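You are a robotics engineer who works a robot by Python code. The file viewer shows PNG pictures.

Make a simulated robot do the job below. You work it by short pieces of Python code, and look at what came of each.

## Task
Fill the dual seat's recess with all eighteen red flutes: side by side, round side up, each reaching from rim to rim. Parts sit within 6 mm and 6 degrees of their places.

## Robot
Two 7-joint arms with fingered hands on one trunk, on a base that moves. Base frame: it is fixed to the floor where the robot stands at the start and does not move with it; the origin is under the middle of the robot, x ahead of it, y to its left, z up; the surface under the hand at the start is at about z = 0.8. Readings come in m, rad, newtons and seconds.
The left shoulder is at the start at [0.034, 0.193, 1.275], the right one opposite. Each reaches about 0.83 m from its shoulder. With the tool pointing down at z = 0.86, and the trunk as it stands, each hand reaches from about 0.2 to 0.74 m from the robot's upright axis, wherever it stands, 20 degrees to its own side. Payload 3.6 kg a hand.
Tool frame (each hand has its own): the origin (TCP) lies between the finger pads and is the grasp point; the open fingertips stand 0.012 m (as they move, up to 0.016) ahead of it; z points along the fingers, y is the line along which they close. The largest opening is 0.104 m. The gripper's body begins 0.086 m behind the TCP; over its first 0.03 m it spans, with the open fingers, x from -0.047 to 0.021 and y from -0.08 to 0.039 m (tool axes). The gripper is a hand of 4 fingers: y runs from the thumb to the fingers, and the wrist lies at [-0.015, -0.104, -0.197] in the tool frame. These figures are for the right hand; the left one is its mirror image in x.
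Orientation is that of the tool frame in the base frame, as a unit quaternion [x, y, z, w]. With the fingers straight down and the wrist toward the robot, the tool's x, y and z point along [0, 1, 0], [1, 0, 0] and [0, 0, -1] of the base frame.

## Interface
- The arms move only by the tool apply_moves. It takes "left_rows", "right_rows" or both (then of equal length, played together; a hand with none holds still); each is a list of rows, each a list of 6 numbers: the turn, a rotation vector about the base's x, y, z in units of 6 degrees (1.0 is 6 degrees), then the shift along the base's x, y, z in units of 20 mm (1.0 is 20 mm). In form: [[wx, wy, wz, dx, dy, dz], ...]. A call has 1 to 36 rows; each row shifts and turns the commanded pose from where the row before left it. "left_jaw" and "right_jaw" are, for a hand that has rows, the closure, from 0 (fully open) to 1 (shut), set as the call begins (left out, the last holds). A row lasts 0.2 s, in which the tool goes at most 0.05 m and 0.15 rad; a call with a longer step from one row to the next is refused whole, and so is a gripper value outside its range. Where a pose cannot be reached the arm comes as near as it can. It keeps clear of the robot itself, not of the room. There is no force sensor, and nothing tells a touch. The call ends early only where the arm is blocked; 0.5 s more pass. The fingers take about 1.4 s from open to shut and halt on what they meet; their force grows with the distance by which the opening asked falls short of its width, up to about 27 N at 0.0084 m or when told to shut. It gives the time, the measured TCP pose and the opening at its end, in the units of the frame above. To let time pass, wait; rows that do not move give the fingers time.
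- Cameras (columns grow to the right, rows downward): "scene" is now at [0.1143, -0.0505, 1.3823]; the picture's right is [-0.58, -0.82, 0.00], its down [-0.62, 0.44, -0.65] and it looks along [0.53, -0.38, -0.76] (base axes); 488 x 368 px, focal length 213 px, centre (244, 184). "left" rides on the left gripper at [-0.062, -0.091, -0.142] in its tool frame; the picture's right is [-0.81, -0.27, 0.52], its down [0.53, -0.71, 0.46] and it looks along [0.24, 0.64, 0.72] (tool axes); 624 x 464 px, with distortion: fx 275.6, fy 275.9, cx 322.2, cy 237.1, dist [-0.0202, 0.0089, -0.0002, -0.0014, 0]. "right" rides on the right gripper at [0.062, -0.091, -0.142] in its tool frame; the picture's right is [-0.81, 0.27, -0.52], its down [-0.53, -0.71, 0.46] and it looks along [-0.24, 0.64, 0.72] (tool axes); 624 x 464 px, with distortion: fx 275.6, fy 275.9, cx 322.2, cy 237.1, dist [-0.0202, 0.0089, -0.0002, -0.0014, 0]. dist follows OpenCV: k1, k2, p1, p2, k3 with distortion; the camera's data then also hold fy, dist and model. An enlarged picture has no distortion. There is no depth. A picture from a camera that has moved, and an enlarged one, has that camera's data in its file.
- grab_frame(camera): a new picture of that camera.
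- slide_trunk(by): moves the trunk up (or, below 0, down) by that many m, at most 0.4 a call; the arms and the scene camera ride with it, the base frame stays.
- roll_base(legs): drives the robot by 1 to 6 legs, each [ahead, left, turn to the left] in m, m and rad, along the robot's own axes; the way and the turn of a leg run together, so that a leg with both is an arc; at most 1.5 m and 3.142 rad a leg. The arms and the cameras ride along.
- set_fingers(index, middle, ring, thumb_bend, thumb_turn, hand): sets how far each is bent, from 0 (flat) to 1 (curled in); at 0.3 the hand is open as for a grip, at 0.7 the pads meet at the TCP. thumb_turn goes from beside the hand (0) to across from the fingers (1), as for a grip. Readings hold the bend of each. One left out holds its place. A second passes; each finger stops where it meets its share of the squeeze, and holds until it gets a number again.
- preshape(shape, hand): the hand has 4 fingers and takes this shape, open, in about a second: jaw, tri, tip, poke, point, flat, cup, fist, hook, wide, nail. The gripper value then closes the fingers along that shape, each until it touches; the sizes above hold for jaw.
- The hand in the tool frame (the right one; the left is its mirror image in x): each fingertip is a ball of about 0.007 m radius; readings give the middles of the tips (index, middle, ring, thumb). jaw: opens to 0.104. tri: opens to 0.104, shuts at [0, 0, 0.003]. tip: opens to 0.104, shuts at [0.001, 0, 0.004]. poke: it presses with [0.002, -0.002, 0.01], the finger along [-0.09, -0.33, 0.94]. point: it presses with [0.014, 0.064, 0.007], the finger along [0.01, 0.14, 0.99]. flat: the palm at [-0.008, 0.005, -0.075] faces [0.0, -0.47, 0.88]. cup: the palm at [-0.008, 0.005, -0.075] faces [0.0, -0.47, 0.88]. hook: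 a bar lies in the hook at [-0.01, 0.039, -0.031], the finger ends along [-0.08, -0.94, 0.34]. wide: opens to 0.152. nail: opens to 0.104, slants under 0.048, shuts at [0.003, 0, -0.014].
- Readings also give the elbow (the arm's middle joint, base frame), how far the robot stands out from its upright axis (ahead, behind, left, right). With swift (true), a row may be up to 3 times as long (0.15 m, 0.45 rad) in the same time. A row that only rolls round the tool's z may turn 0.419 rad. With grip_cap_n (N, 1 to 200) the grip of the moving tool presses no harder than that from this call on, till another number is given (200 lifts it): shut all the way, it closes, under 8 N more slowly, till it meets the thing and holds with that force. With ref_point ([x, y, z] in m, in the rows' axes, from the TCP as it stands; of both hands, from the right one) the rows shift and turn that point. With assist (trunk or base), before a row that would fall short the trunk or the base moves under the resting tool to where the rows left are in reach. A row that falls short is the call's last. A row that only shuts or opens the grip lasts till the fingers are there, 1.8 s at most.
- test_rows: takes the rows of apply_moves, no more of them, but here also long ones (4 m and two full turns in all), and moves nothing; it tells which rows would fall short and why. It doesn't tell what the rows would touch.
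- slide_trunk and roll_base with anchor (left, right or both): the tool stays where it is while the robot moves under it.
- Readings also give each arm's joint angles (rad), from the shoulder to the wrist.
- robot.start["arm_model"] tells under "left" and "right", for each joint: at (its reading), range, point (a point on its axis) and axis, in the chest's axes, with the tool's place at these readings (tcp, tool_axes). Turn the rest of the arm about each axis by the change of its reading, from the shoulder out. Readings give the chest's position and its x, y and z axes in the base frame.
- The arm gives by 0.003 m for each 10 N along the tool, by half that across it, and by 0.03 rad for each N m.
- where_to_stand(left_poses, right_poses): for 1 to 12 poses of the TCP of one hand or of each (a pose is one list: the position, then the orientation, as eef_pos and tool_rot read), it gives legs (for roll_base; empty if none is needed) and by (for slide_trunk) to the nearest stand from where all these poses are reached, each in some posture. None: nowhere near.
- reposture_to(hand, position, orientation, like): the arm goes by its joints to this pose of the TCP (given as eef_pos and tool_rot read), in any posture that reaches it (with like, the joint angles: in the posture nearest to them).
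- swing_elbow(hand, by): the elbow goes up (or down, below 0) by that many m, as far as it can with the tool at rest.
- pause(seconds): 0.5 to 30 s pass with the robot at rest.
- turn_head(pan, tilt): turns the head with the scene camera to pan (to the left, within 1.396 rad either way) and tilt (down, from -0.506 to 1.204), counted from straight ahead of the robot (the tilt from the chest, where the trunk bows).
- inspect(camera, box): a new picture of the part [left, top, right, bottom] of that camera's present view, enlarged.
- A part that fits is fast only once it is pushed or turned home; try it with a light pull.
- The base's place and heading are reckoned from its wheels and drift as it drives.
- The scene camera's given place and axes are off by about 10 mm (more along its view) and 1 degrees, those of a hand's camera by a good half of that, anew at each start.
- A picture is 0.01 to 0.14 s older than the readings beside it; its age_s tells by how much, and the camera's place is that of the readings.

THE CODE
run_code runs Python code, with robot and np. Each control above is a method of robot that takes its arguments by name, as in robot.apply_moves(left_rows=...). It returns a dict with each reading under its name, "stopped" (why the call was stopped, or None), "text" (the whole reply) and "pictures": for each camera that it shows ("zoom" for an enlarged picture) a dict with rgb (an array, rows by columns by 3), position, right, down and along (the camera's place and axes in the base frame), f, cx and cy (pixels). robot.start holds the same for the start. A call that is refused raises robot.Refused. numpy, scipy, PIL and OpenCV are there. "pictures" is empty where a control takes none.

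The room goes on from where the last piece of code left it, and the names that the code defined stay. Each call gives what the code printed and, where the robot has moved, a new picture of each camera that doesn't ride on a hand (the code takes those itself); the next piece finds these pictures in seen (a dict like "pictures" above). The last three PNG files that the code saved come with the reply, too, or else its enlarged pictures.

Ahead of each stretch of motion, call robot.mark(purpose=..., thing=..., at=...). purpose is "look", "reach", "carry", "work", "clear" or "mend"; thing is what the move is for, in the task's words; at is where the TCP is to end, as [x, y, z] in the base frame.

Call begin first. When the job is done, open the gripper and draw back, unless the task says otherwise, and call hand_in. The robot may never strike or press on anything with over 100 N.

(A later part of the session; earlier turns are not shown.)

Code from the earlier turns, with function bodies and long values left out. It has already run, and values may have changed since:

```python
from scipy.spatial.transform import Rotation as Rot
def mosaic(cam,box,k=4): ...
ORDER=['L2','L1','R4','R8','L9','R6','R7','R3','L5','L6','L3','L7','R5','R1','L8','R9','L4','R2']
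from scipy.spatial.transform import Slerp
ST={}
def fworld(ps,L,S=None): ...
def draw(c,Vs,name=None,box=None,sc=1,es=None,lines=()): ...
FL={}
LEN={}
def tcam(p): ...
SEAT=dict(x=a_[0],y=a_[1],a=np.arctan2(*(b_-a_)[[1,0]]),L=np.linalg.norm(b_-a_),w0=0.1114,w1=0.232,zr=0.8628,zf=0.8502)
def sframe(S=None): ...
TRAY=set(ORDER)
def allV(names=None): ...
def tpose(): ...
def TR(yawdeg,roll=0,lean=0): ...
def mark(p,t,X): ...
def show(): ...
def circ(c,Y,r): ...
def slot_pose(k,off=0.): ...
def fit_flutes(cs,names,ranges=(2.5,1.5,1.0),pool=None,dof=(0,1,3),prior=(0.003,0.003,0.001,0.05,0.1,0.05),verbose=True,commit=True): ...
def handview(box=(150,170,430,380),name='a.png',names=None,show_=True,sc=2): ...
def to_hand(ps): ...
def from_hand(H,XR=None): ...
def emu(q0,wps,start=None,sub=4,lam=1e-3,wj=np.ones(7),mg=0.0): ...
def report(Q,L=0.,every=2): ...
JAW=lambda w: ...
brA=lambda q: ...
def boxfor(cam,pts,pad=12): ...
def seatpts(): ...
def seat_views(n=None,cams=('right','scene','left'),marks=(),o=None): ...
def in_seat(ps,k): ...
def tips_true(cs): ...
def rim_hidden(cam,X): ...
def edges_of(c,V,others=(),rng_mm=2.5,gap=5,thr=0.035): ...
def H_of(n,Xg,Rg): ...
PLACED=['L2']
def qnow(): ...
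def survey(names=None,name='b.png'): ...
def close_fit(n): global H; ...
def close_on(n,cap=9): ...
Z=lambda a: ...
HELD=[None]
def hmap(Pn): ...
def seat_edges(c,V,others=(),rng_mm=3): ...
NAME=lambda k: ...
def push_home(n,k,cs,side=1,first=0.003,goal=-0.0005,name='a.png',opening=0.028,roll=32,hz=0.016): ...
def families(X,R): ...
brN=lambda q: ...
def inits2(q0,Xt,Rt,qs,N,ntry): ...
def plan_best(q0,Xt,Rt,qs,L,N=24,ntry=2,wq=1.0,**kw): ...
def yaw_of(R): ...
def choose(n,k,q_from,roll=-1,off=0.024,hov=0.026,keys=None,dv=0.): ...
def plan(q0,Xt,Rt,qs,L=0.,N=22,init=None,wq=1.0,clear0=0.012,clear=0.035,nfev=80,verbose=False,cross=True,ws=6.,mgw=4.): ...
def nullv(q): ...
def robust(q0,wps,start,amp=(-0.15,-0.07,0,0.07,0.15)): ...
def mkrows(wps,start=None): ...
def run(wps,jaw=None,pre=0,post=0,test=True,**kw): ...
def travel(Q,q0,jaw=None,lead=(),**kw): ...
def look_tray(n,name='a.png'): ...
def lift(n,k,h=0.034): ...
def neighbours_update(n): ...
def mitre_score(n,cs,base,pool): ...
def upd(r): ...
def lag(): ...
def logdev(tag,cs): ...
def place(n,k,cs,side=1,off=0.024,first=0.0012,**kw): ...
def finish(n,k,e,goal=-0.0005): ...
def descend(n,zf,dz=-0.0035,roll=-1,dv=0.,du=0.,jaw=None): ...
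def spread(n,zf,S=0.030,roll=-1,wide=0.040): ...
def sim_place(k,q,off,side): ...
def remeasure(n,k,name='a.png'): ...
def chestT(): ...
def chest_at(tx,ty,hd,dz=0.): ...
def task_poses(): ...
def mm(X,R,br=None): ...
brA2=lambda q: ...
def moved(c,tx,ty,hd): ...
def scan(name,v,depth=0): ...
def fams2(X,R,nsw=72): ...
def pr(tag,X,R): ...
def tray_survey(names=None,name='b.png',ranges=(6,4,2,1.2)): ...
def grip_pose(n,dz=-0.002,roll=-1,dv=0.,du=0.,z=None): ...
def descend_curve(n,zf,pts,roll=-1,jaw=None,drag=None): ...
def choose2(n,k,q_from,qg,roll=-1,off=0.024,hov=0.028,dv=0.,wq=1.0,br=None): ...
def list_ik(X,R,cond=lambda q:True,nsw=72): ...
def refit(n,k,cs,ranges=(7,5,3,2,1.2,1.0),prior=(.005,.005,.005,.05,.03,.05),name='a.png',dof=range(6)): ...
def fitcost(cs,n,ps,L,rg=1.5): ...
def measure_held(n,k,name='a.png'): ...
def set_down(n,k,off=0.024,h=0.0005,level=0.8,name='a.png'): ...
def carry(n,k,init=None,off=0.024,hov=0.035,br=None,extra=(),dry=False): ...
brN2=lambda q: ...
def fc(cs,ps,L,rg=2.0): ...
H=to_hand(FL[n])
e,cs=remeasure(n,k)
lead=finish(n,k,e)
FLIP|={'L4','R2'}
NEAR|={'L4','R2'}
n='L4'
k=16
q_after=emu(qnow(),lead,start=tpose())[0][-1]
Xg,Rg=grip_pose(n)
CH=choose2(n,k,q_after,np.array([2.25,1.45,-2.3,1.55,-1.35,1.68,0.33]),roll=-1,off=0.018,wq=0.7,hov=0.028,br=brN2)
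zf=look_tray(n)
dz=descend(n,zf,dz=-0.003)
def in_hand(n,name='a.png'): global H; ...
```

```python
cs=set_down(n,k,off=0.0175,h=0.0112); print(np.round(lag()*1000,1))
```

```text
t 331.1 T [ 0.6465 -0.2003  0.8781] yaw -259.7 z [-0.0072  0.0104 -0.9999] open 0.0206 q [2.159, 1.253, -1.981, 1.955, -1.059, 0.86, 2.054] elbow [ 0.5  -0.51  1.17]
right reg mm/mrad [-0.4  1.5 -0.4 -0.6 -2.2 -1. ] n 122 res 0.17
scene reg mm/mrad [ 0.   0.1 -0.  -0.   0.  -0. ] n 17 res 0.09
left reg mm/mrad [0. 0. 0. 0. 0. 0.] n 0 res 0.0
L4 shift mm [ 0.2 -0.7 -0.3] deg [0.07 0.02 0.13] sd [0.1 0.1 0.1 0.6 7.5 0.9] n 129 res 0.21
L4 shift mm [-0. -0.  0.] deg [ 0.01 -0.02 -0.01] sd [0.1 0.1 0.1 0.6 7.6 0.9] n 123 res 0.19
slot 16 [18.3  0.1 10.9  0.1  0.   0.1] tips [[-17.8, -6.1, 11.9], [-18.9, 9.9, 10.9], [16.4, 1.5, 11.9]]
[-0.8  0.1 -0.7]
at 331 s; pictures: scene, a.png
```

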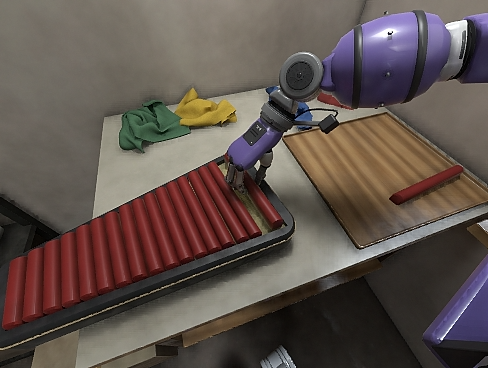

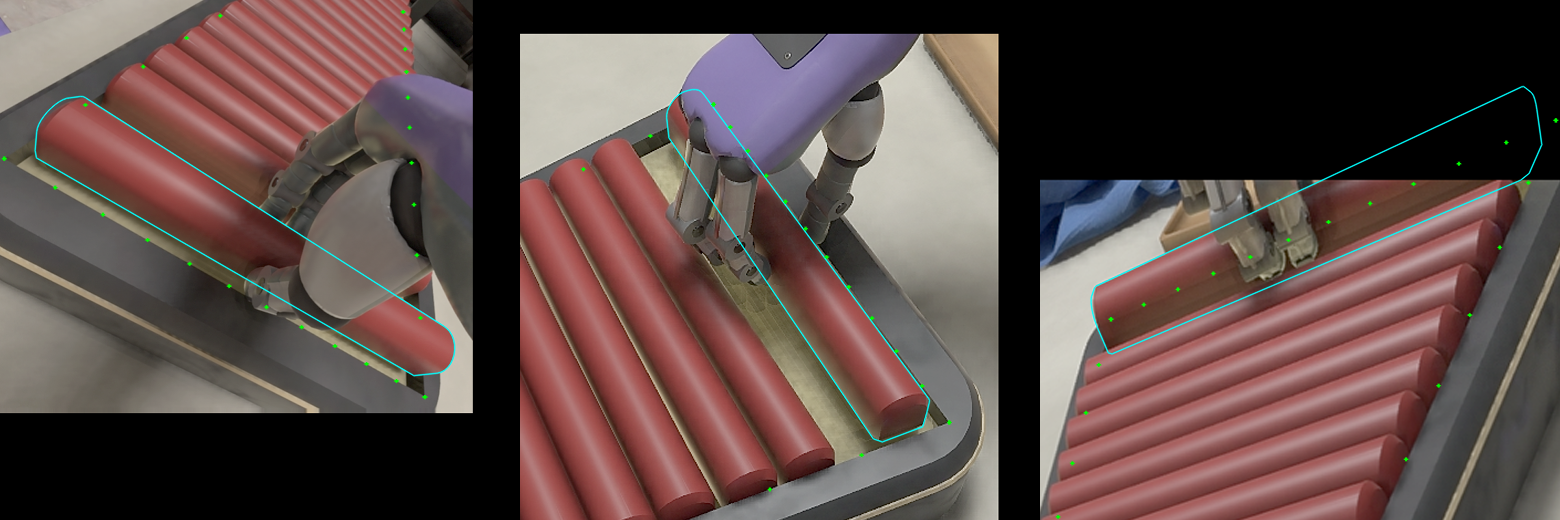

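```python
mark('work',NAME(k),slot_pose(k)[:3]+[0,0,0.03])
upd(robot.apply_moves(right_rows=[[0.]*6],right_jaw=JAW(0.028))); show()
FL[n]=slot_pose(k,0.0183); cs=seat_views(n,marks=PLACED[-3:])
e=refit(n,k,cs,ranges=(6,4,2,1.2),prior=(.004,.004,.003,.05,.02,.04))
```

```text
t 332.4 T [ 0.6465 -0.2003  0.8786] yaw -259.7 z [-0.0072  0.0104 -0.9999] open 0.0262 q [2.161, 1.253, -1.981, 1.957, -1.059, 0.859, 2.054] elbow [ 0.5  -0.51  1.17]
right reg mm/mrad [-0.2  1.3 -0.3 -1.7 -2.6 -0.9] n 143 res 0.23
scene reg mm/mrad [-0.1  0.1 -0.  -0.   0.  -0. ] n 55 res 0.08
left reg mm/mrad [0. 0. 0. 0. 0. 0.] n 0 res 0.0
L4 shift mm [0.9 1.  0.2] deg [-0.07 -0.48  0.12] sd [ 0.1  0.2  0.1  0.7 14.   1.1] n 108 res 0.29
L4 shift mm [-0.1  0.  -0. ] deg [ 0.01 -0.14 -0.02] sd [ 0.1  0.2  0.1  0.7 14.   1.1] n 103 res 0.22
slot 16 [17.4  1.   0.2 -0.1 -0.6  0.1] tips [[-20.9, -7.7, 23.0], [-20.6, 9.6, 23.2], [22.2, 0.9, 23.2]]
at 332 s; pictures: scene, a.png
```

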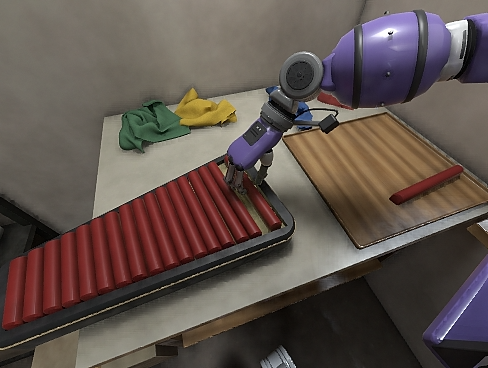

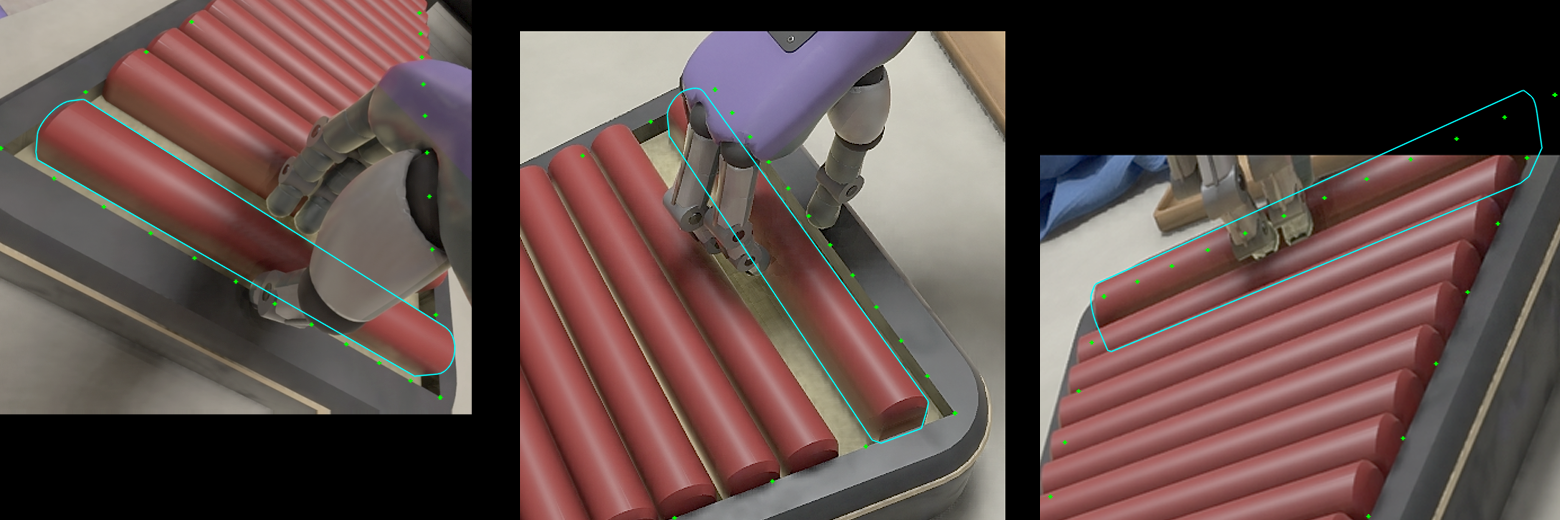

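```python
cs16_drop=cs
def push_near(k,d,first,roll=24,hz=0.0205,across=0.):
    X_,R_=tpose(); o,ds,ns=sframe(); pt=np.array([0,-0.0218,0.0033])
    P0=X_+R_@pt; s=slot_pose(k,first); P1=s[:3]+ds*0.0190+ns*across+[0,0,hz]-d
    R1=TR(np.degrees(SEAT['a'])+180,-roll); sl=Slerp([0,1],Rot.from_matrix([R_,R1])); tot=(P0-P1)@ds; out=[]
    for fr,adv,hf in ((0.2,0.0005,0),(0.48,0.003,0.1),(0.76,0.007,0.4),(1,0.012,0.8),(1,tot-0.004,1),(1,tot,1)):
        D=P1-P0+tot*ds; Pp=P0+np.r_[D[:2]*min(1,fr*2),D[2]*hf]-ds*adv; R=sl(fr).as_matrix(); out.append((Pp-R@pt,R,0.049))
    return out
w=push_near(k,cs[0]['d'][:3],-0.002,across=-0.001)
o,ds,ns=sframe(); s=slot_pose(k)[:3]
for X,R,_ in w:
    t_=np.array(ST['right_fingertips'])[[0,3]]@R.T+X+cs[0]['d'][:3]-s; print(np.round(np.c_[t_@ds,t_@ns,t_[:,2]]*1000,1).tolist())
run(w)
FL[n]=slot_pose(k,-0.001); e,cs=remeasure(n,k)
```

```text
[[-3.9, -7.9, 26.7], [39.1, 0.6, 23.5]]
[[-5.8, -9.5, 31.3], [36.6, -1.1, 23.2]]
[[-8.6, -9.5, 35.2], [32.7, -1.2, 22.4]]
[[-12.1, -9.4, 38.1], [27.7, -1.2, 21.2]]
[[-18.7, -9.4, 37.5], [21.1, -1.2, 20.7]]
[[-22.7, -9.4, 37.5], [17.1, -1.2, 20.7]]
t 334.0 T [ 0.6395 -0.1796  0.8832] yaw -260.3 z [-0.0709  0.3991 -0.9142] open 0.0263 q [1.901, 1.312, -1.847, 1.834, -0.494, 0.826, 1.471] elbow [ 0.48 -0.52  1.14]
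right reg mm/mrad [-1.3  1.5  0.2 -2.1 -1.  -0.1] n 121 res 0.16
scene reg mm/mrad [-0.   0.  -0.1 -0.   0.1  0.1] n 75 res 0.08
left reg mm/mrad [0. 0. 0. 0. 0. 0.] n 0 res 0.0
L4 shift mm [0.5 1.2 0. ] deg [-0.76  0.    0.  ] sd [0.1 0.1 0.8] n 123 res 0.64
now 16 [-2.1  0.7  0.  -0.8  0.   0. ] tips [[-23.1, -11.7, 37.0], [-22.6, 5.6, 37.1], [16.7, -3.6, 20.2]]
at 334 s; pictures: scene, a.png
```

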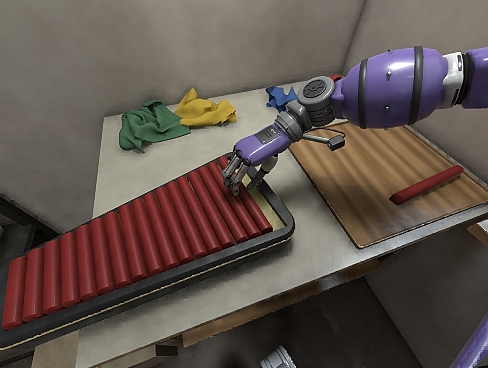

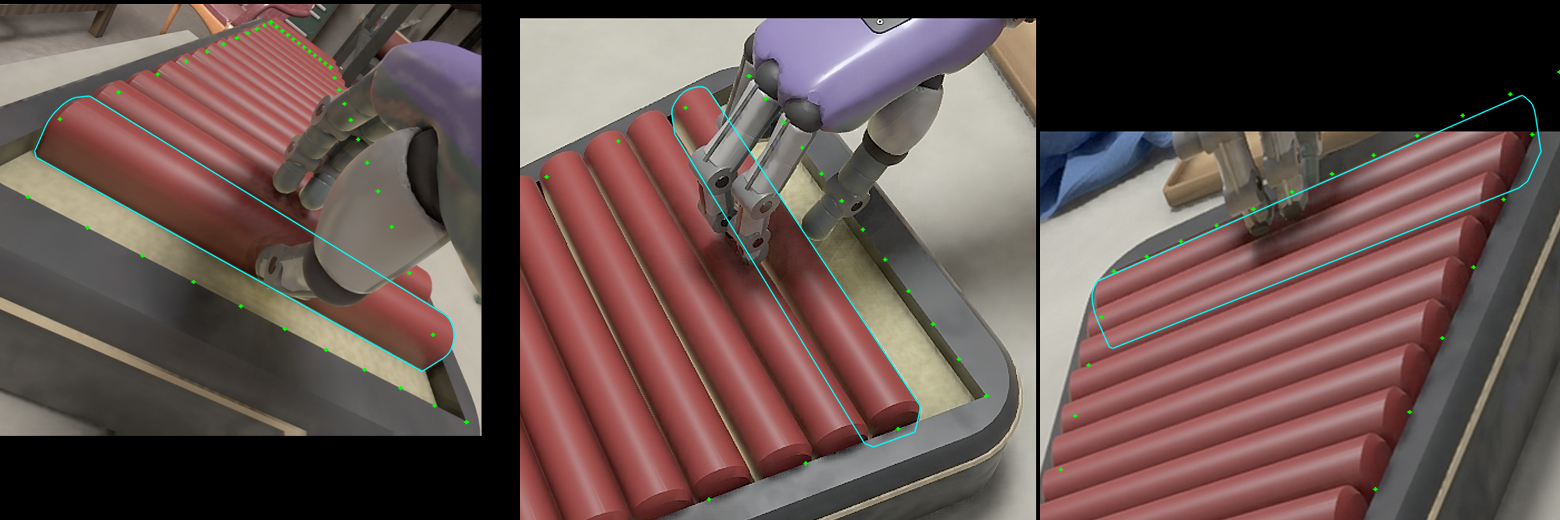

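```python
X_,R_=tpose(); run([(X_-ds*0.0012+[0,0,0.0003],R_)])
FL[n]=slot_pose(k,-0.003); e,cs=remeasure(n,k)
```

```text
t 334.5 T [ 0.6397 -0.1796  0.8836] yaw -260.4 z [-0.07    0.3971 -0.9151] open 0.0263 q [1.902, 1.312, -1.847, 1.836, -0.496, 0.824, 1.477] elbow [ 0.48 -0.52  1.14]
right reg mm/mrad [-0.4  2.1  0.9 -2.1 -0.5  0.3] n 122 res 0.13
scene reg mm/mrad [-0.1  0.  -0.1 -0.   0.1  0.1] n 76 res 0.08
left reg mm/mrad [0. 0. 0. 0. 0. 0.] n 0 res 0.0
L4 shift mm [ 0.4 -0.1  0. ] deg [-0.35  0.    0.  ] sd [0.1 0.1 0.8] n 139 res 0.83
now 16 [-2.9  0.3  0.  -0.4  0.   0. ] tips [[-22.8, -10.1, 38.1], [-22.3, 7.2, 38.1], [17.1, -2.1, 21.4]]
at 335 s; pictures: scene, a.png
```

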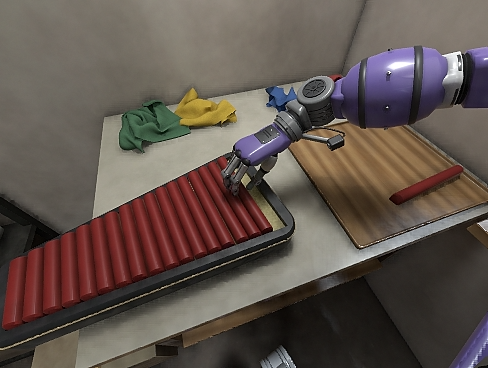

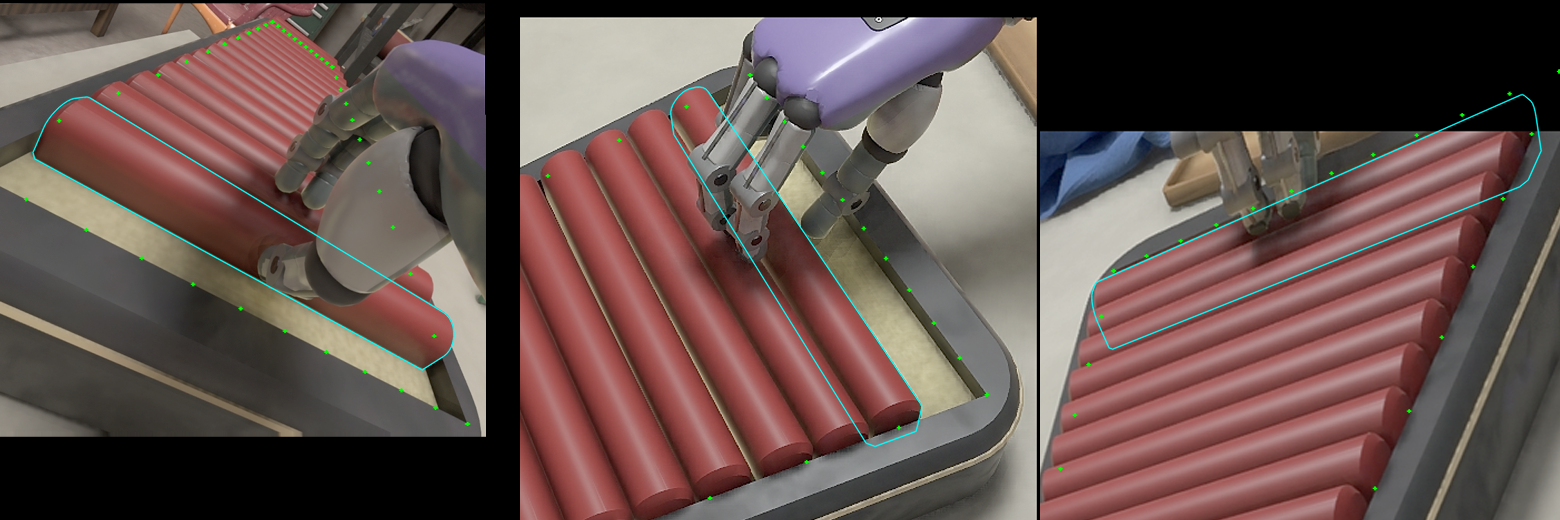

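```python
def scene_hi(s0=0.33):
    o,ds,ns=sframe(); pts=np.array([o+ds*s+ns*v+[0,0,z] for s in (s0,0.49) for v in (-0.135,0.135) for z in (0.85,0.90)])
    p=mosaic('scene',boxfor('scene',pts,pad=2),6); return tcam(p)
chi=scene_hi(); nm=['R1','L8','R9','L4']
for m in nm[::-1]:
    fit_flutes([chi],[m],pool=PLACED+[n],dof=(0,1,3),ranges=(3,2,1.2,1.0),prior=(.005,.005,.003,.05,.05,.05)); print(m,in_seat(FL[m],ORDER.index(m)))
draw(chi,list(allV(nm).values()),'a.png',sc=1.5)
```

```text
L4 shift mm [ 0.1 -0.1  0. ] deg [0.05 0.   0.  ] sd [0.1 0.1 0.9] n 42 res 0.19
L4 [-2.8  0.4  0.  -0.3  0.   0. ]
R9 shift mm [-0.4  0.8  0. ] deg [-0.53  0.    0.  ] sd [0.1 0.1 0.8] n 39 res 0.1
R9 [-3.2 -0.8  0.   0.3  0.   0. ]
L8 shift mm [-0.3  0.3  0. ] deg [-0.19  0.    0.  ] sd [0.1 0.1 0.8] n 55 res 0.13
L8 [-2.7 -0.4  0.   0.4  0.   0. ]
R1 shift mm [-0.3 -0.   0. ] deg [-0.01  0.    0.  ] sd [0.2 0.  0.7] n 58 res 0.09
R1 [-3.   0.2  0.  -0.2  0.   0. ]
at 335 s; pictures: a.png
```

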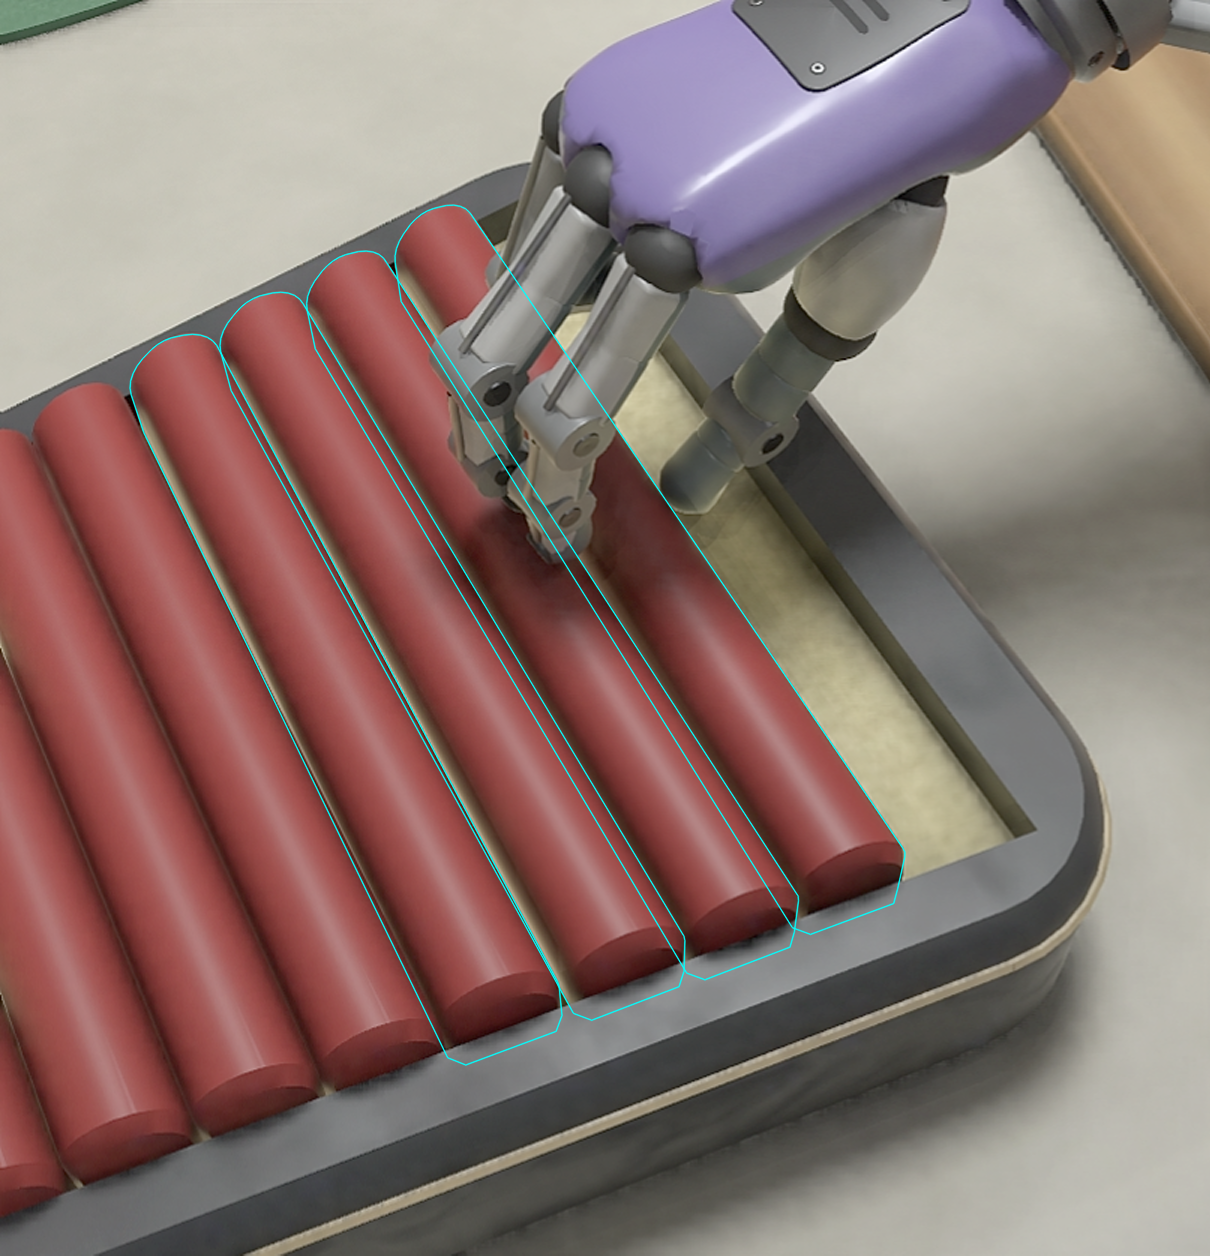

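```python
e=in_seat(FL[n],k); lead=finish(n,k,e)
lead=[(lead[0][0]+[0,0,0.002]-ds*0.001,lead[0][1]),(lead[1][0]-ds*0.002,lead[1][1])]
n='R2'; k=17
tray_survey(['R2'],name=None)
q_after=emu(qnow(),lead,start=tpose())[0][-1]
Xg,Rg=grip_pose(n,roll=-11); list_ik(Xg,Rg,lambda q:q[0]>1.2 and q[5]>0,nsw=72)
CH=choose2(n,k,q_after,np.array([2.0,1.65,-2.05,1.1,-1.5,1.7,-0.1]),roll=-11,off=-0.0015,wq=0.7,hov=0.030,br=brN2)
report(CH[0][3],every=3); report(CH[0][4],LEN[n],every=3)
```

```text
R2 shift mm [-1.4  1.7  0. ] deg [0.04 0.   0.  ] sd [0.1 0.2 0.7] n 81 res 0.2
{'R2': [0.5437, -0.6439, np.float64(5.6)]}
wrist dist 0.537
[ 2.26  1.44 -2.46  1.14 -1.41  1.78 -0.23] 0.1 [ 0.45 -0.55  1.15]
[ 1.96  1.47 -2.09  1.14 -1.48  1.82 -0.22] 0.18 [ 0.44 -0.55  1.14]
[ 1.5   1.48 -1.55  1.14 -1.55  1.87 -0.22] 0.13 [ 0.43 -0.55  1.13]
cost 2.9 2.4 rows 15 13 turn -79 hover [ 2.06  1.53 -2.06  1.2  -1.55  1.93 -0.21] pick [ 1.98  1.47 -2.11  1.14 -1.48  1.82 -0.22] m 0.18 place [ 2.16  1.34 -1.97  1.92 -0.8   0.88  1.82]
0 [ 0.651 -0.198  0.901] yaw -252 z [-0.13  0.29 -0.95] clr 0.01 q [ 2.01  1.25 -1.85  1.74 -0.6   1.04  1.58] el [ 0.5  -0.51  1.15]
3 [ 0.668 -0.249  0.904] yaw -240 z [-0.1   0.12 -0.99] clr 0.028 q [ 2.09  1.2  -1.86  1.61 -0.75  1.3   1.49] el [ 0.52 -0.5   1.16]
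6 [ 0.673 -0.306  0.898] yaw -230 z [-0.05  0.04 -1.  ] clr 0.072 q [ 2.11  1.23 -1.88  1.53 -0.84  1.47  1.3 ] el [ 0.51 -0.51  1.16]
9 [ 0.673 -0.365  0.886] yaw -219 z [-0.02  0.   -1.  ] clr 0.06 q [ 2.11  1.25 -1.9   1.44 -0.93  1.61  1.05] el [ 0.5  -0.51  1.16]
12 [ 0.669 -0.426  0.875] yaw -209 z [ 0.   -0.01 -1.  ] clr 0.049 q [ 2.1   1.28 -1.92  1.34 -1.03  1.72  0.78] el [ 0.5  -0.52  1.16]
15 [ 0.661 -0.487  0.865] yaw -200 z [ 0.02 -0.02 -1.  ] clr 0.039 q [ 2.09  1.31 -1.95  1.25 -1.15  1.79  0.5 ] el [ 0.49 -0.52  1.16]
18 [ 0.646 -0.549  0.857] yaw -190 z [ 0.03 -0.02 -1.  ] clr 0.031 q [ 2.09  1.36 -1.98  1.18 -1.29  1.81  0.22] el [ 0.47 -0.53  1.15]
21 [ 0.606 -0.609  0.854] yaw -181 z [-0.01 -0.02 -1.  ] clr 0.028 q [ 2.09  1.46 -2.01  1.18 -1.44  1.84 -0.04] el [ 0.45 -0.55  1.15]
23 [ 0.544 -0.644  0.853] yaw -174 z [-0.19 -0.02 -0.98] clr 0.006 q [ 2.06  1.53 -2.06  1.2  -1.55  1.93 -0.21] el [ 0.43 -0.56  1.15]
0 [ 0.558 -0.614  0.851] yaw -181 z [-0.07  0.02 -1.  ] clr -0.013 q [ 2.1   1.58 -2.03  1.29 -1.45  1.88 -0.04] el [ 0.41 -0.56  1.15]
3 [ 0.603 -0.544  0.862] yaw -197 z [-0.01  0.   -1.  ] clr -0.0 q [ 2.13  1.49 -2.01  1.33 -1.24  1.83  0.36] el [ 0.44 -0.55  1.16]
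6 [ 0.632 -0.488  0.873] yaw -207 z [-0.04  0.02 -1.  ] clr 0.013 q [ 2.14  1.4  -1.99  1.31 -1.07  1.8   0.6 ] el [ 0.47 -0.54  1.16]
9 [ 0.648 -0.439  0.882] yaw -216 z [-0.05  0.04 -1.  ] clr 0.023 q [ 2.14  1.35 -1.98  1.34 -0.95  1.73  0.82] el [ 0.48 -0.53  1.16]
12 [ 0.662 -0.392  0.893] yaw -225 z [-0.05  0.05 -1.  ] clr 0.053 q [ 2.16  1.33 -1.96  1.41 -0.87  1.63  1.04] el [ 0.48 -0.53  1.16]
15 [ 0.671 -0.345  0.905] yaw -234 z [-0.05  0.06 -1.  ] clr 0.059 q [ 2.18  1.31 -1.95  1.49 -0.81  1.51  1.26] el [ 0.49 -0.52  1.17]
18 [ 0.673 -0.297  0.914] yaw -244 z [-0.05  0.08 -1.  ] clr 0.028 q [ 2.2   1.31 -1.94  1.62 -0.79  1.33  1.49] el [ 0.49 -0.52  1.17]
21 [ 0.66  -0.242  0.908] yaw -253 z [-0.05  0.12 -0.99] clr 0.017 q [ 2.19  1.32 -1.95  1.79 -0.79  1.09  1.7 ] el [ 0.49 -0.52  1.17]
23 [ 0.646 -0.206  0.903] yaw -260 z [-0.03  0.19 -0.98] clr -0.003 q [ 2.16  1.34 -1.97  1.92 -0.8   0.88  1.82] el [ 0.48 -0.53  1.16]
at 335 s; pictures: 1913_zoom.png
```

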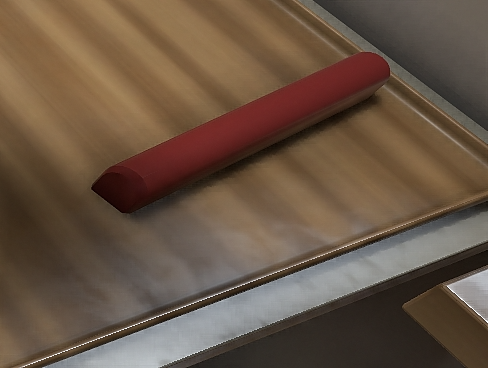

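```python
CH=choose2(n,k,q_after,np.array([2.0,1.5,-2.1,1.15,-1.5,1.8,-0.2]),roll=-10,off=-0.0015,wq=0.7,hov=0.027,br=brN2)
mark('reach',NAME(k),grip_pose(n)[0])
travel(CH[0][3],q_after,lead=lead,jaw=JAW(0.033))
survey(name='b.png'); zf=look_tray(n); print(zf,np.round(lag()*1000,1),ST['right_fingertips'])
```

```text
cost 2.9 2.3 rows 15 13 turn -79 hover [ 2.06  1.54 -2.06  1.21 -1.55  1.91 -0.2 ] pick [ 1.99  1.49 -2.11  1.16 -1.48  1.81 -0.21] m 0.19 place [ 2.17  1.34 -1.97  1.93 -0.83  0.88  1.84]
rows 17 emu err 0.0001 end [ 2.04  1.54 -2.04  1.21 -1.55  1.91 -0.2 ]
t 338.4 T [ 0.5432 -0.643   0.8501] yaw -174.22 z [-0.173  -0.0168 -0.9848] open 0.0314 q [1.977, 1.546, -1.972, 1.22, -1.552, 1.915, -0.199] elbow [ 0.42 -0.56  1.15]
seat check [ 0.  -0.  -0.   0.   0.  -0.1] {0: [-0.2, -0.3, 0.4], 1: [-0.3, 0.1, 0.0], 2: [-0.3, 0.5, 0.6], 3: [-0.5, -0.0, 0.2], 4: [-1.0, 0.5, 0.1], 5: [-1.5, 0.5, 0.0], 6: [-1.5, -0.9, 0.6], 7: [-1.0, 0.7, -0.2], 8: [-0.5, -0.2, 0.5], 9: [-0.9, -0.9, 0.7], 10: [-1.6, 0.3, 0.4], 11: [-2.2, 0.0, 0.0], 12: [-3.2, -0.3, 0.2], 13: [-3.1, 0.4, -0.2], 14: [-2.7, -0.2, 0.4], 15: [-3.3, -0.6, 0.4], 16: [-2.8, 0.5, -0.3]}
R2 shift mm [-0.1  0.1 -0.1] deg [-0.01  0.    0.  ] sd [0.1 0.1 0.1 0.7] n 87 res 0.16
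tips (along, across, over the round centre) mm [[7.8, -22.9, 27.4], [-10.4, -24.2, 28.4], [-0.8, 24.2, 20.4]]
0.8069148713890287 [ 0.9 -2.1  0.3] [[0.0086, 0.0226, 0.0044], [-0.0096, 0.024, 0.0036], [-0.0254, -0.0067, -0.0544], [0.0001, -0.025, 0.0031]]
at 338 s; pictures: scene, b.png, a.png
```

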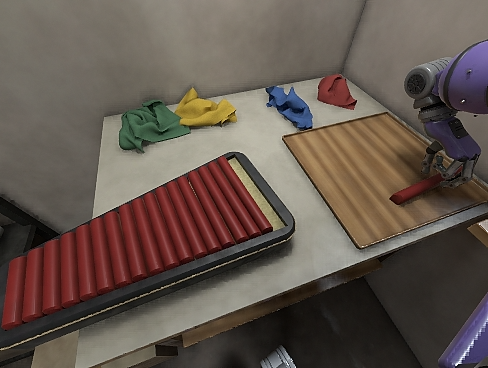

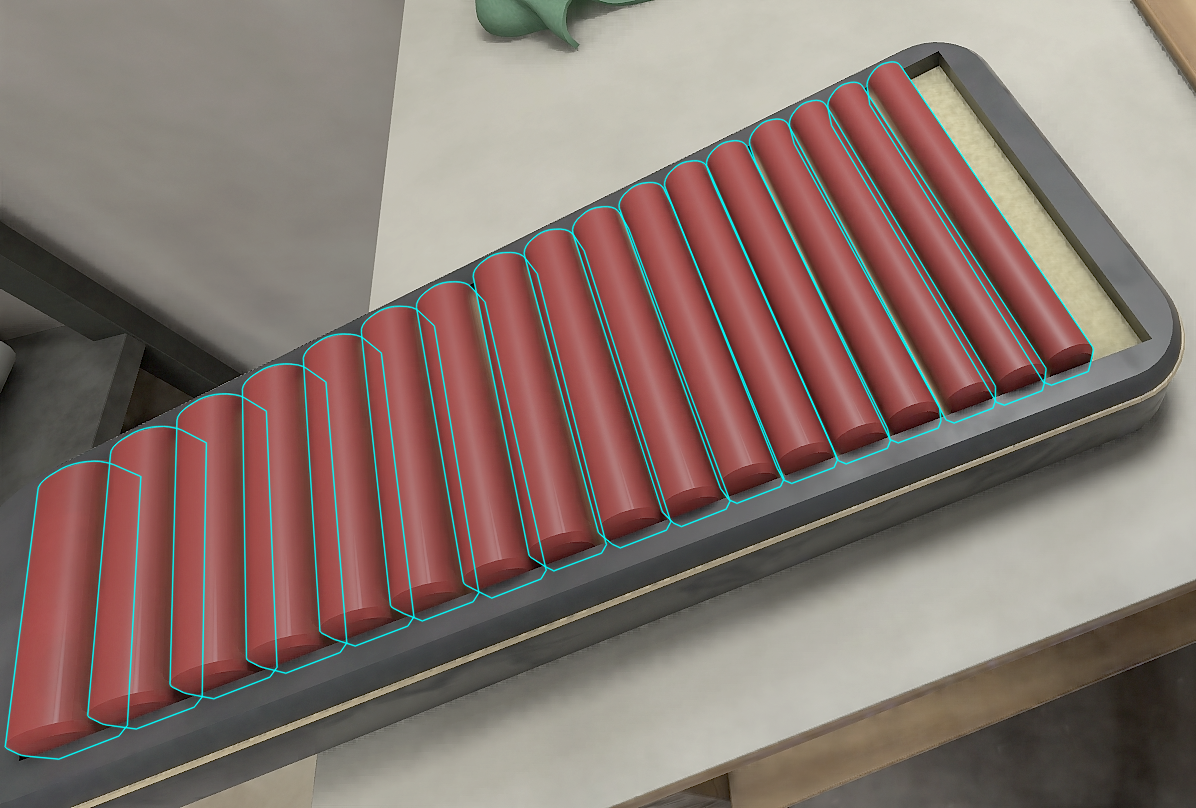

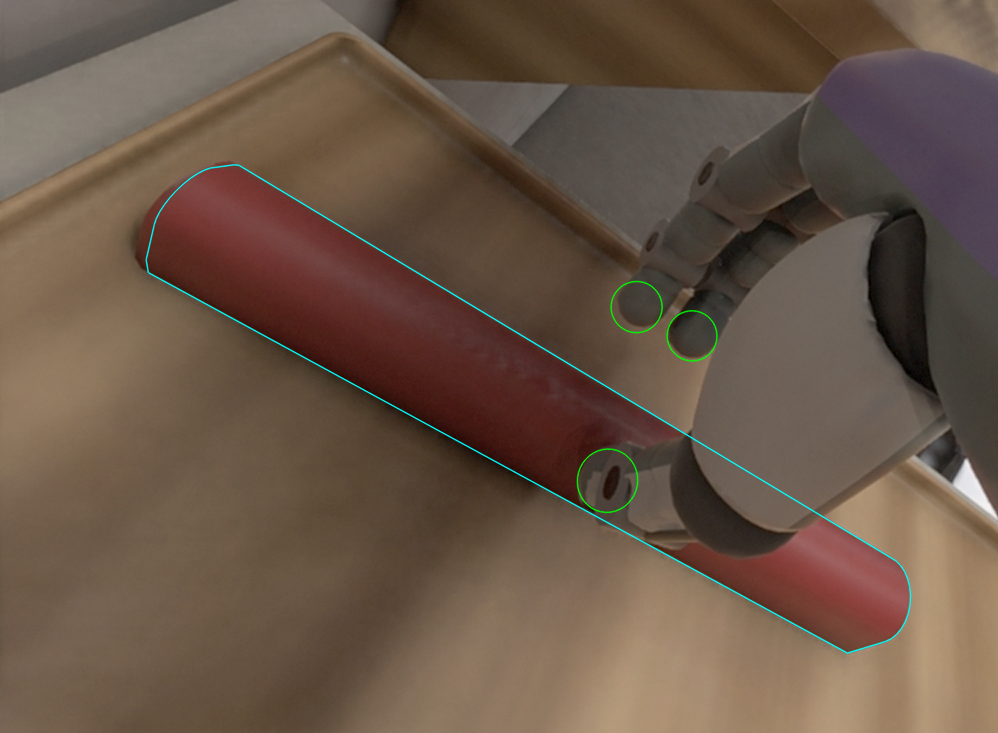

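```python
dz=descend(n,zf,dz=-0.0028,roll=-10,du=-0.001)
p,c=handview(box=(70,140,470,425),show_=False)
X_,R_=tpose(); tips=np.array(ST['right_fingertips'])[[0,1,3]]@R_.T+X_
draw(c,[fworld(FL[n],LEN[n])],'a.png',sc=1.5,lines=[circ(c,t,0.007) for t in tips])
```

```text
t 339.6 T [ 0.5428 -0.6443  0.824 ] yaw -174.28 z [-0.1729 -0.0167 -0.9848] open 0.0314 q [1.902, 1.491, -2.007, 1.15, -1.499, 1.822, -0.22] elbow [ 0.44 -0.55  1.14]
R2 shift mm [-0.6 -1.  -0.8] deg [0.01 0.   0.  ] sd [0.3 0.3 0.4 0.9] n 46 res 0.13
tips (along, across, over the round centre) mm [[7.8, -23.9, 2.1], [-10.4, -25.2, 3.1], [-0.8, 23.2, -4.9]]
dz -0.4 lag [ 0.8 -1.8 -1.1]
at 340 s; pictures: scene, a.png
```

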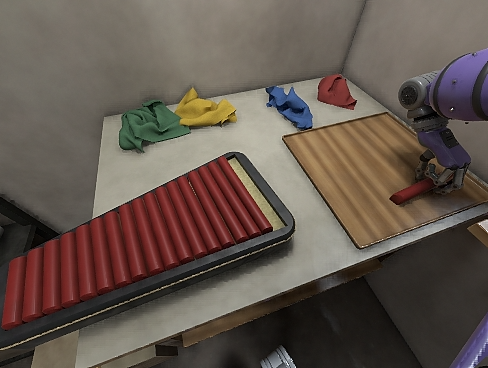

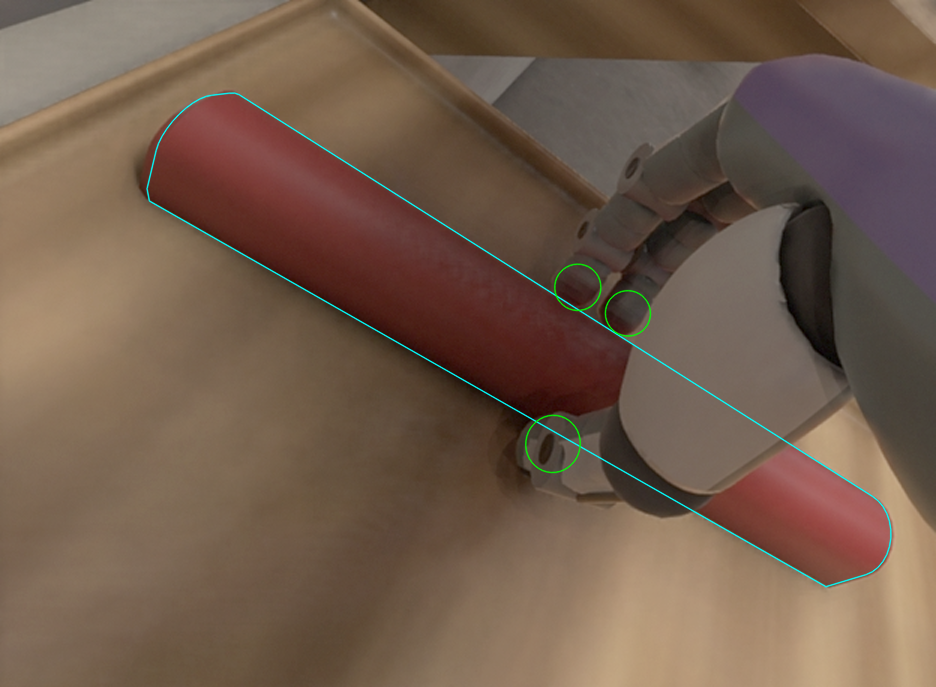

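```python
close_on(n)
HELD[0]=n; mark('carry',NAME(k),slot_pose(k)[:3]+[0,0,0.035]); X_,R_=tpose()
run([(X_+[0,0,0.008],R_),(X_+[0,0,0.024],R_)]); in_hand(n,name='b.png'); print(np.degrees(from_hand(H)[3:]),ST['right_fingertips'])
csn=tcam(mosaic('scene',boxfor('scene',fworld(FL[n],LEN[n]),pad=10),6)); draw(csn,[fworld(FL[n],LEN[n])],'a.png',sc=2)
Qc=carry(n,k,CH[0][4],off=-0.0015,br=brN2,hov=0.036,dry=True); report(Qc,LEN[n],every=3)
```

```text
t 340.9 T [ 0.5428 -0.6444  0.8241] yaw -174.28 z [-0.1712 -0.0178 -0.9851] open 0.0218 q [1.904, 1.492, -2.007, 1.15, -1.499, 1.822, -0.22] elbow [ 0.44 -0.55  1.14]
R2 shift mm [0.4 0.3 0.6] deg [0.06 0.   0.  ] sd [0.3 0.3 0.4 1.2] n 45 res 0.23
tips (along, across, over the round centre) mm [[8.6, -18.5, 1.0], [-8.4, -19.1, 1.7], [-0.3, 16.7, -4.1]]
t 341.8 T [ 0.5428 -0.6441  0.8468] yaw -174.28 z [-0.1712 -0.0178 -0.9851] open 0.0217 q [1.95, 1.538, -1.957, 1.201, -1.548, 1.904, -0.209] elbow [ 0.42 -0.55  1.15]
R2 shift mm [ 1.3 -1.5  1.1] deg [-0.1  -0.79  0.08] sd [ 0.2  0.2  0.2  3.1 12.4  3.7] n 90 res 0.23
in hand [ 0.0018 -0.0042  0.0158] opening 0.0217
[ 4.8825 -0.7865  0.075 ] [[0.0086, 0.0179, 0.0042], [-0.0084, 0.0184, 0.0036], [-0.025, -0.0044, -0.0665], [0.0001, -0.0178, 0.0031]]
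carry cost [np.float64(3.9), np.float64(3.9)] rows 14
0 [ 0.576 -0.616  0.843] yaw -183 z [-0.11  0.03 -0.99] clr 0.001 q [ 1.95  1.46 -1.95  1.11 -1.39  1.88 -0.09] el [ 0.45 -0.55  1.15]
3 [ 0.665 -0.543  0.862] yaw -198 z [ 0.01 -0.   -1.  ] clr 0.022 q [ 2.    1.28 -1.89  0.99 -1.21  1.86  0.26] el [ 0.5  -0.52  1.15]
6 [ 0.695 -0.481  0.875] yaw -207 z [ 0.03 -0.01 -1.  ] clr 0.034 q [ 2.04  1.22 -1.86  1.06 -1.1   1.82  0.53] el [ 0.51 -0.51  1.15]
9 [ 0.699 -0.425  0.889] yaw -214 z [-0.01  0.02 -1.  ] clr 0.047 q [ 2.05  1.2  -1.84  1.15 -0.98  1.78  0.77] el [ 0.52 -0.5   1.15]
12 [ 0.7   -0.373  0.904] yaw -222 z [-0.04  0.05 -1.  ] clr 0.062 q [ 2.07  1.19 -1.83  1.24 -0.87  1.71  1.01] el [ 0.52 -0.5   1.16]
15 [ 0.701 -0.321  0.915] yaw -231 z [-0.06  0.08 -1.  ] clr 0.036 q [ 2.09  1.18 -1.82  1.35 -0.8   1.58  1.24] el [ 0.52 -0.5   1.16]
18 [ 0.697 -0.271  0.92 ] yaw -241 z [-0.06  0.07 -1.  ] clr 0.028 q [ 2.11  1.19 -1.82  1.51 -0.78  1.39  1.49] el [ 0.52 -0.5   1.16]
21 [ 0.676 -0.227  0.914] yaw -251 z [-0.06  0.06 -1.  ] clr 0.008 q [ 2.13  1.22 -1.85  1.72 -0.84  1.16  1.77] el [ 0.51 -0.5   1.17]
23 [ 0.647 -0.204  0.904] yaw -260 z [-0.03  0.16 -0.99] clr -0.002 q [ 2.1   1.33 -1.87  1.92 -0.87  0.9   1.88] el [ 0.48 -0.53  1.16]
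at 342 s; pictures: scene, b.png, a.png
```

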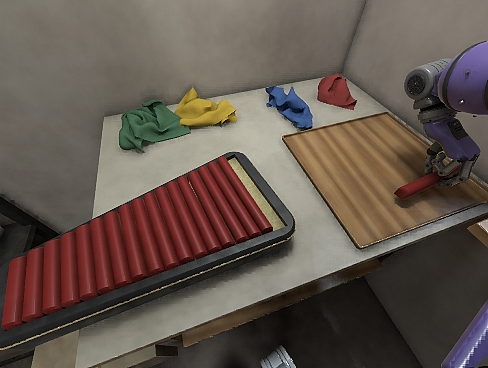

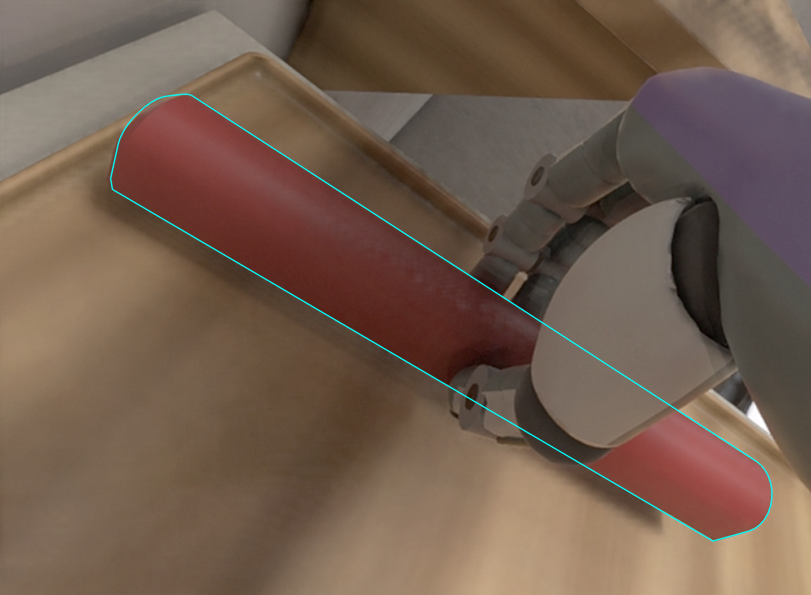

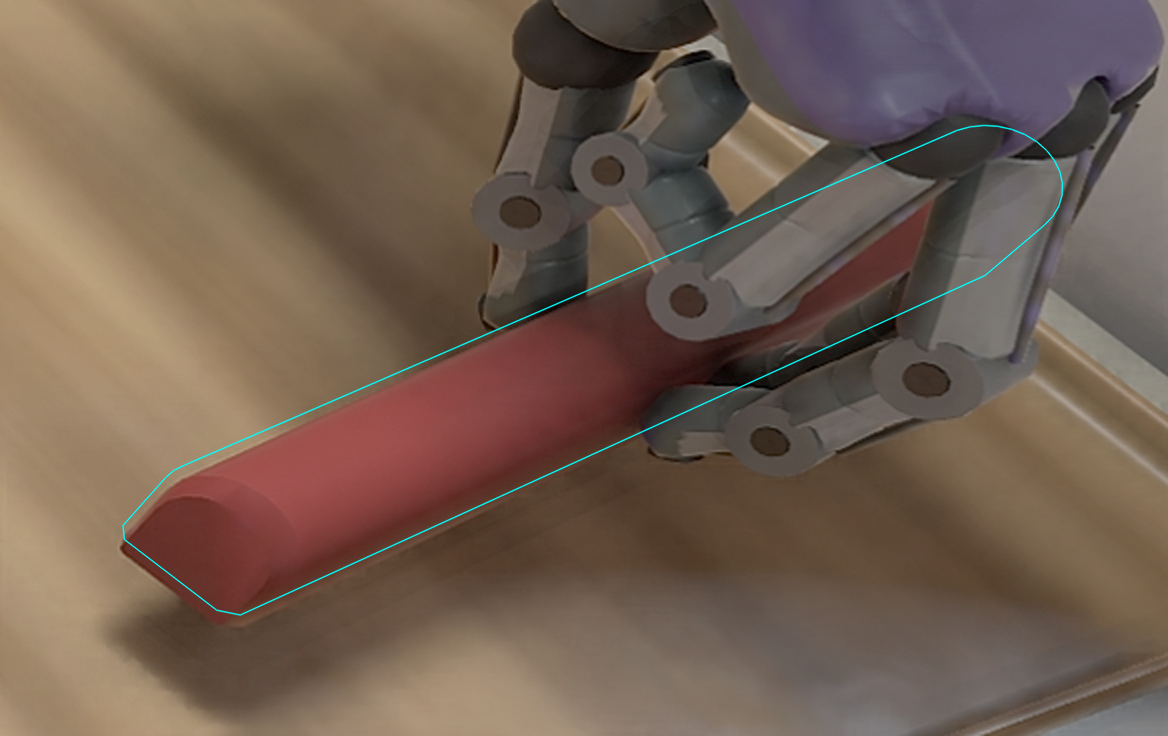

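```python
travel(Qc,qnow())
cs=measure_held(n,k); print(np.round(lag()*1000,1))
```

```text
rows 14 emu err 0.0001 end [ 2.04  1.33 -1.8   1.92 -0.89  0.92  1.9 ]
t 345.8 T [ 0.6491 -0.2062  0.9038] yaw -259.87 z [-0.0287  0.1639 -0.9861] open 0.0217 q [2.019, 1.34, -1.778, 1.92, -0.881, 0.925, 1.885] elbow [ 0.48 -0.53  1.15]
right reg mm/mrad [-1.8  1.3 -0.7 -1.  -1.   1.1] n 81 res 0.09
scene reg mm/mrad [-0.1 -0.  -0.  -0.   0.   0. ] n 7 res 0.01
left reg mm/mrad [0. 0. 0. 0. 0. 0.] n 0 res 0.0
R2 shift mm [1.3 2.  1. ] deg [ 1.17 -0.35 -0.45] sd [0.1 0.1 0.1 0.6 6.6 0.8] n 192 res 0.68
R2 shift mm [-0. -0. -0.] deg [ 0.01 -0.13  0.04] sd [0.1 0.1 0.1 0.6 6.8 0.8] n 169 res 0.59
slot 17 [-2.5  1.6 36.2  0.7 -0.9 -0.3] tips [[-18.1, -8.5, 14.2], [-18.0, 7.7, 14.3], [18.3, 1.7, 9.3]]
[-1.6  1.3 -0. ]
at 346 s; pictures: scene, a.png
```

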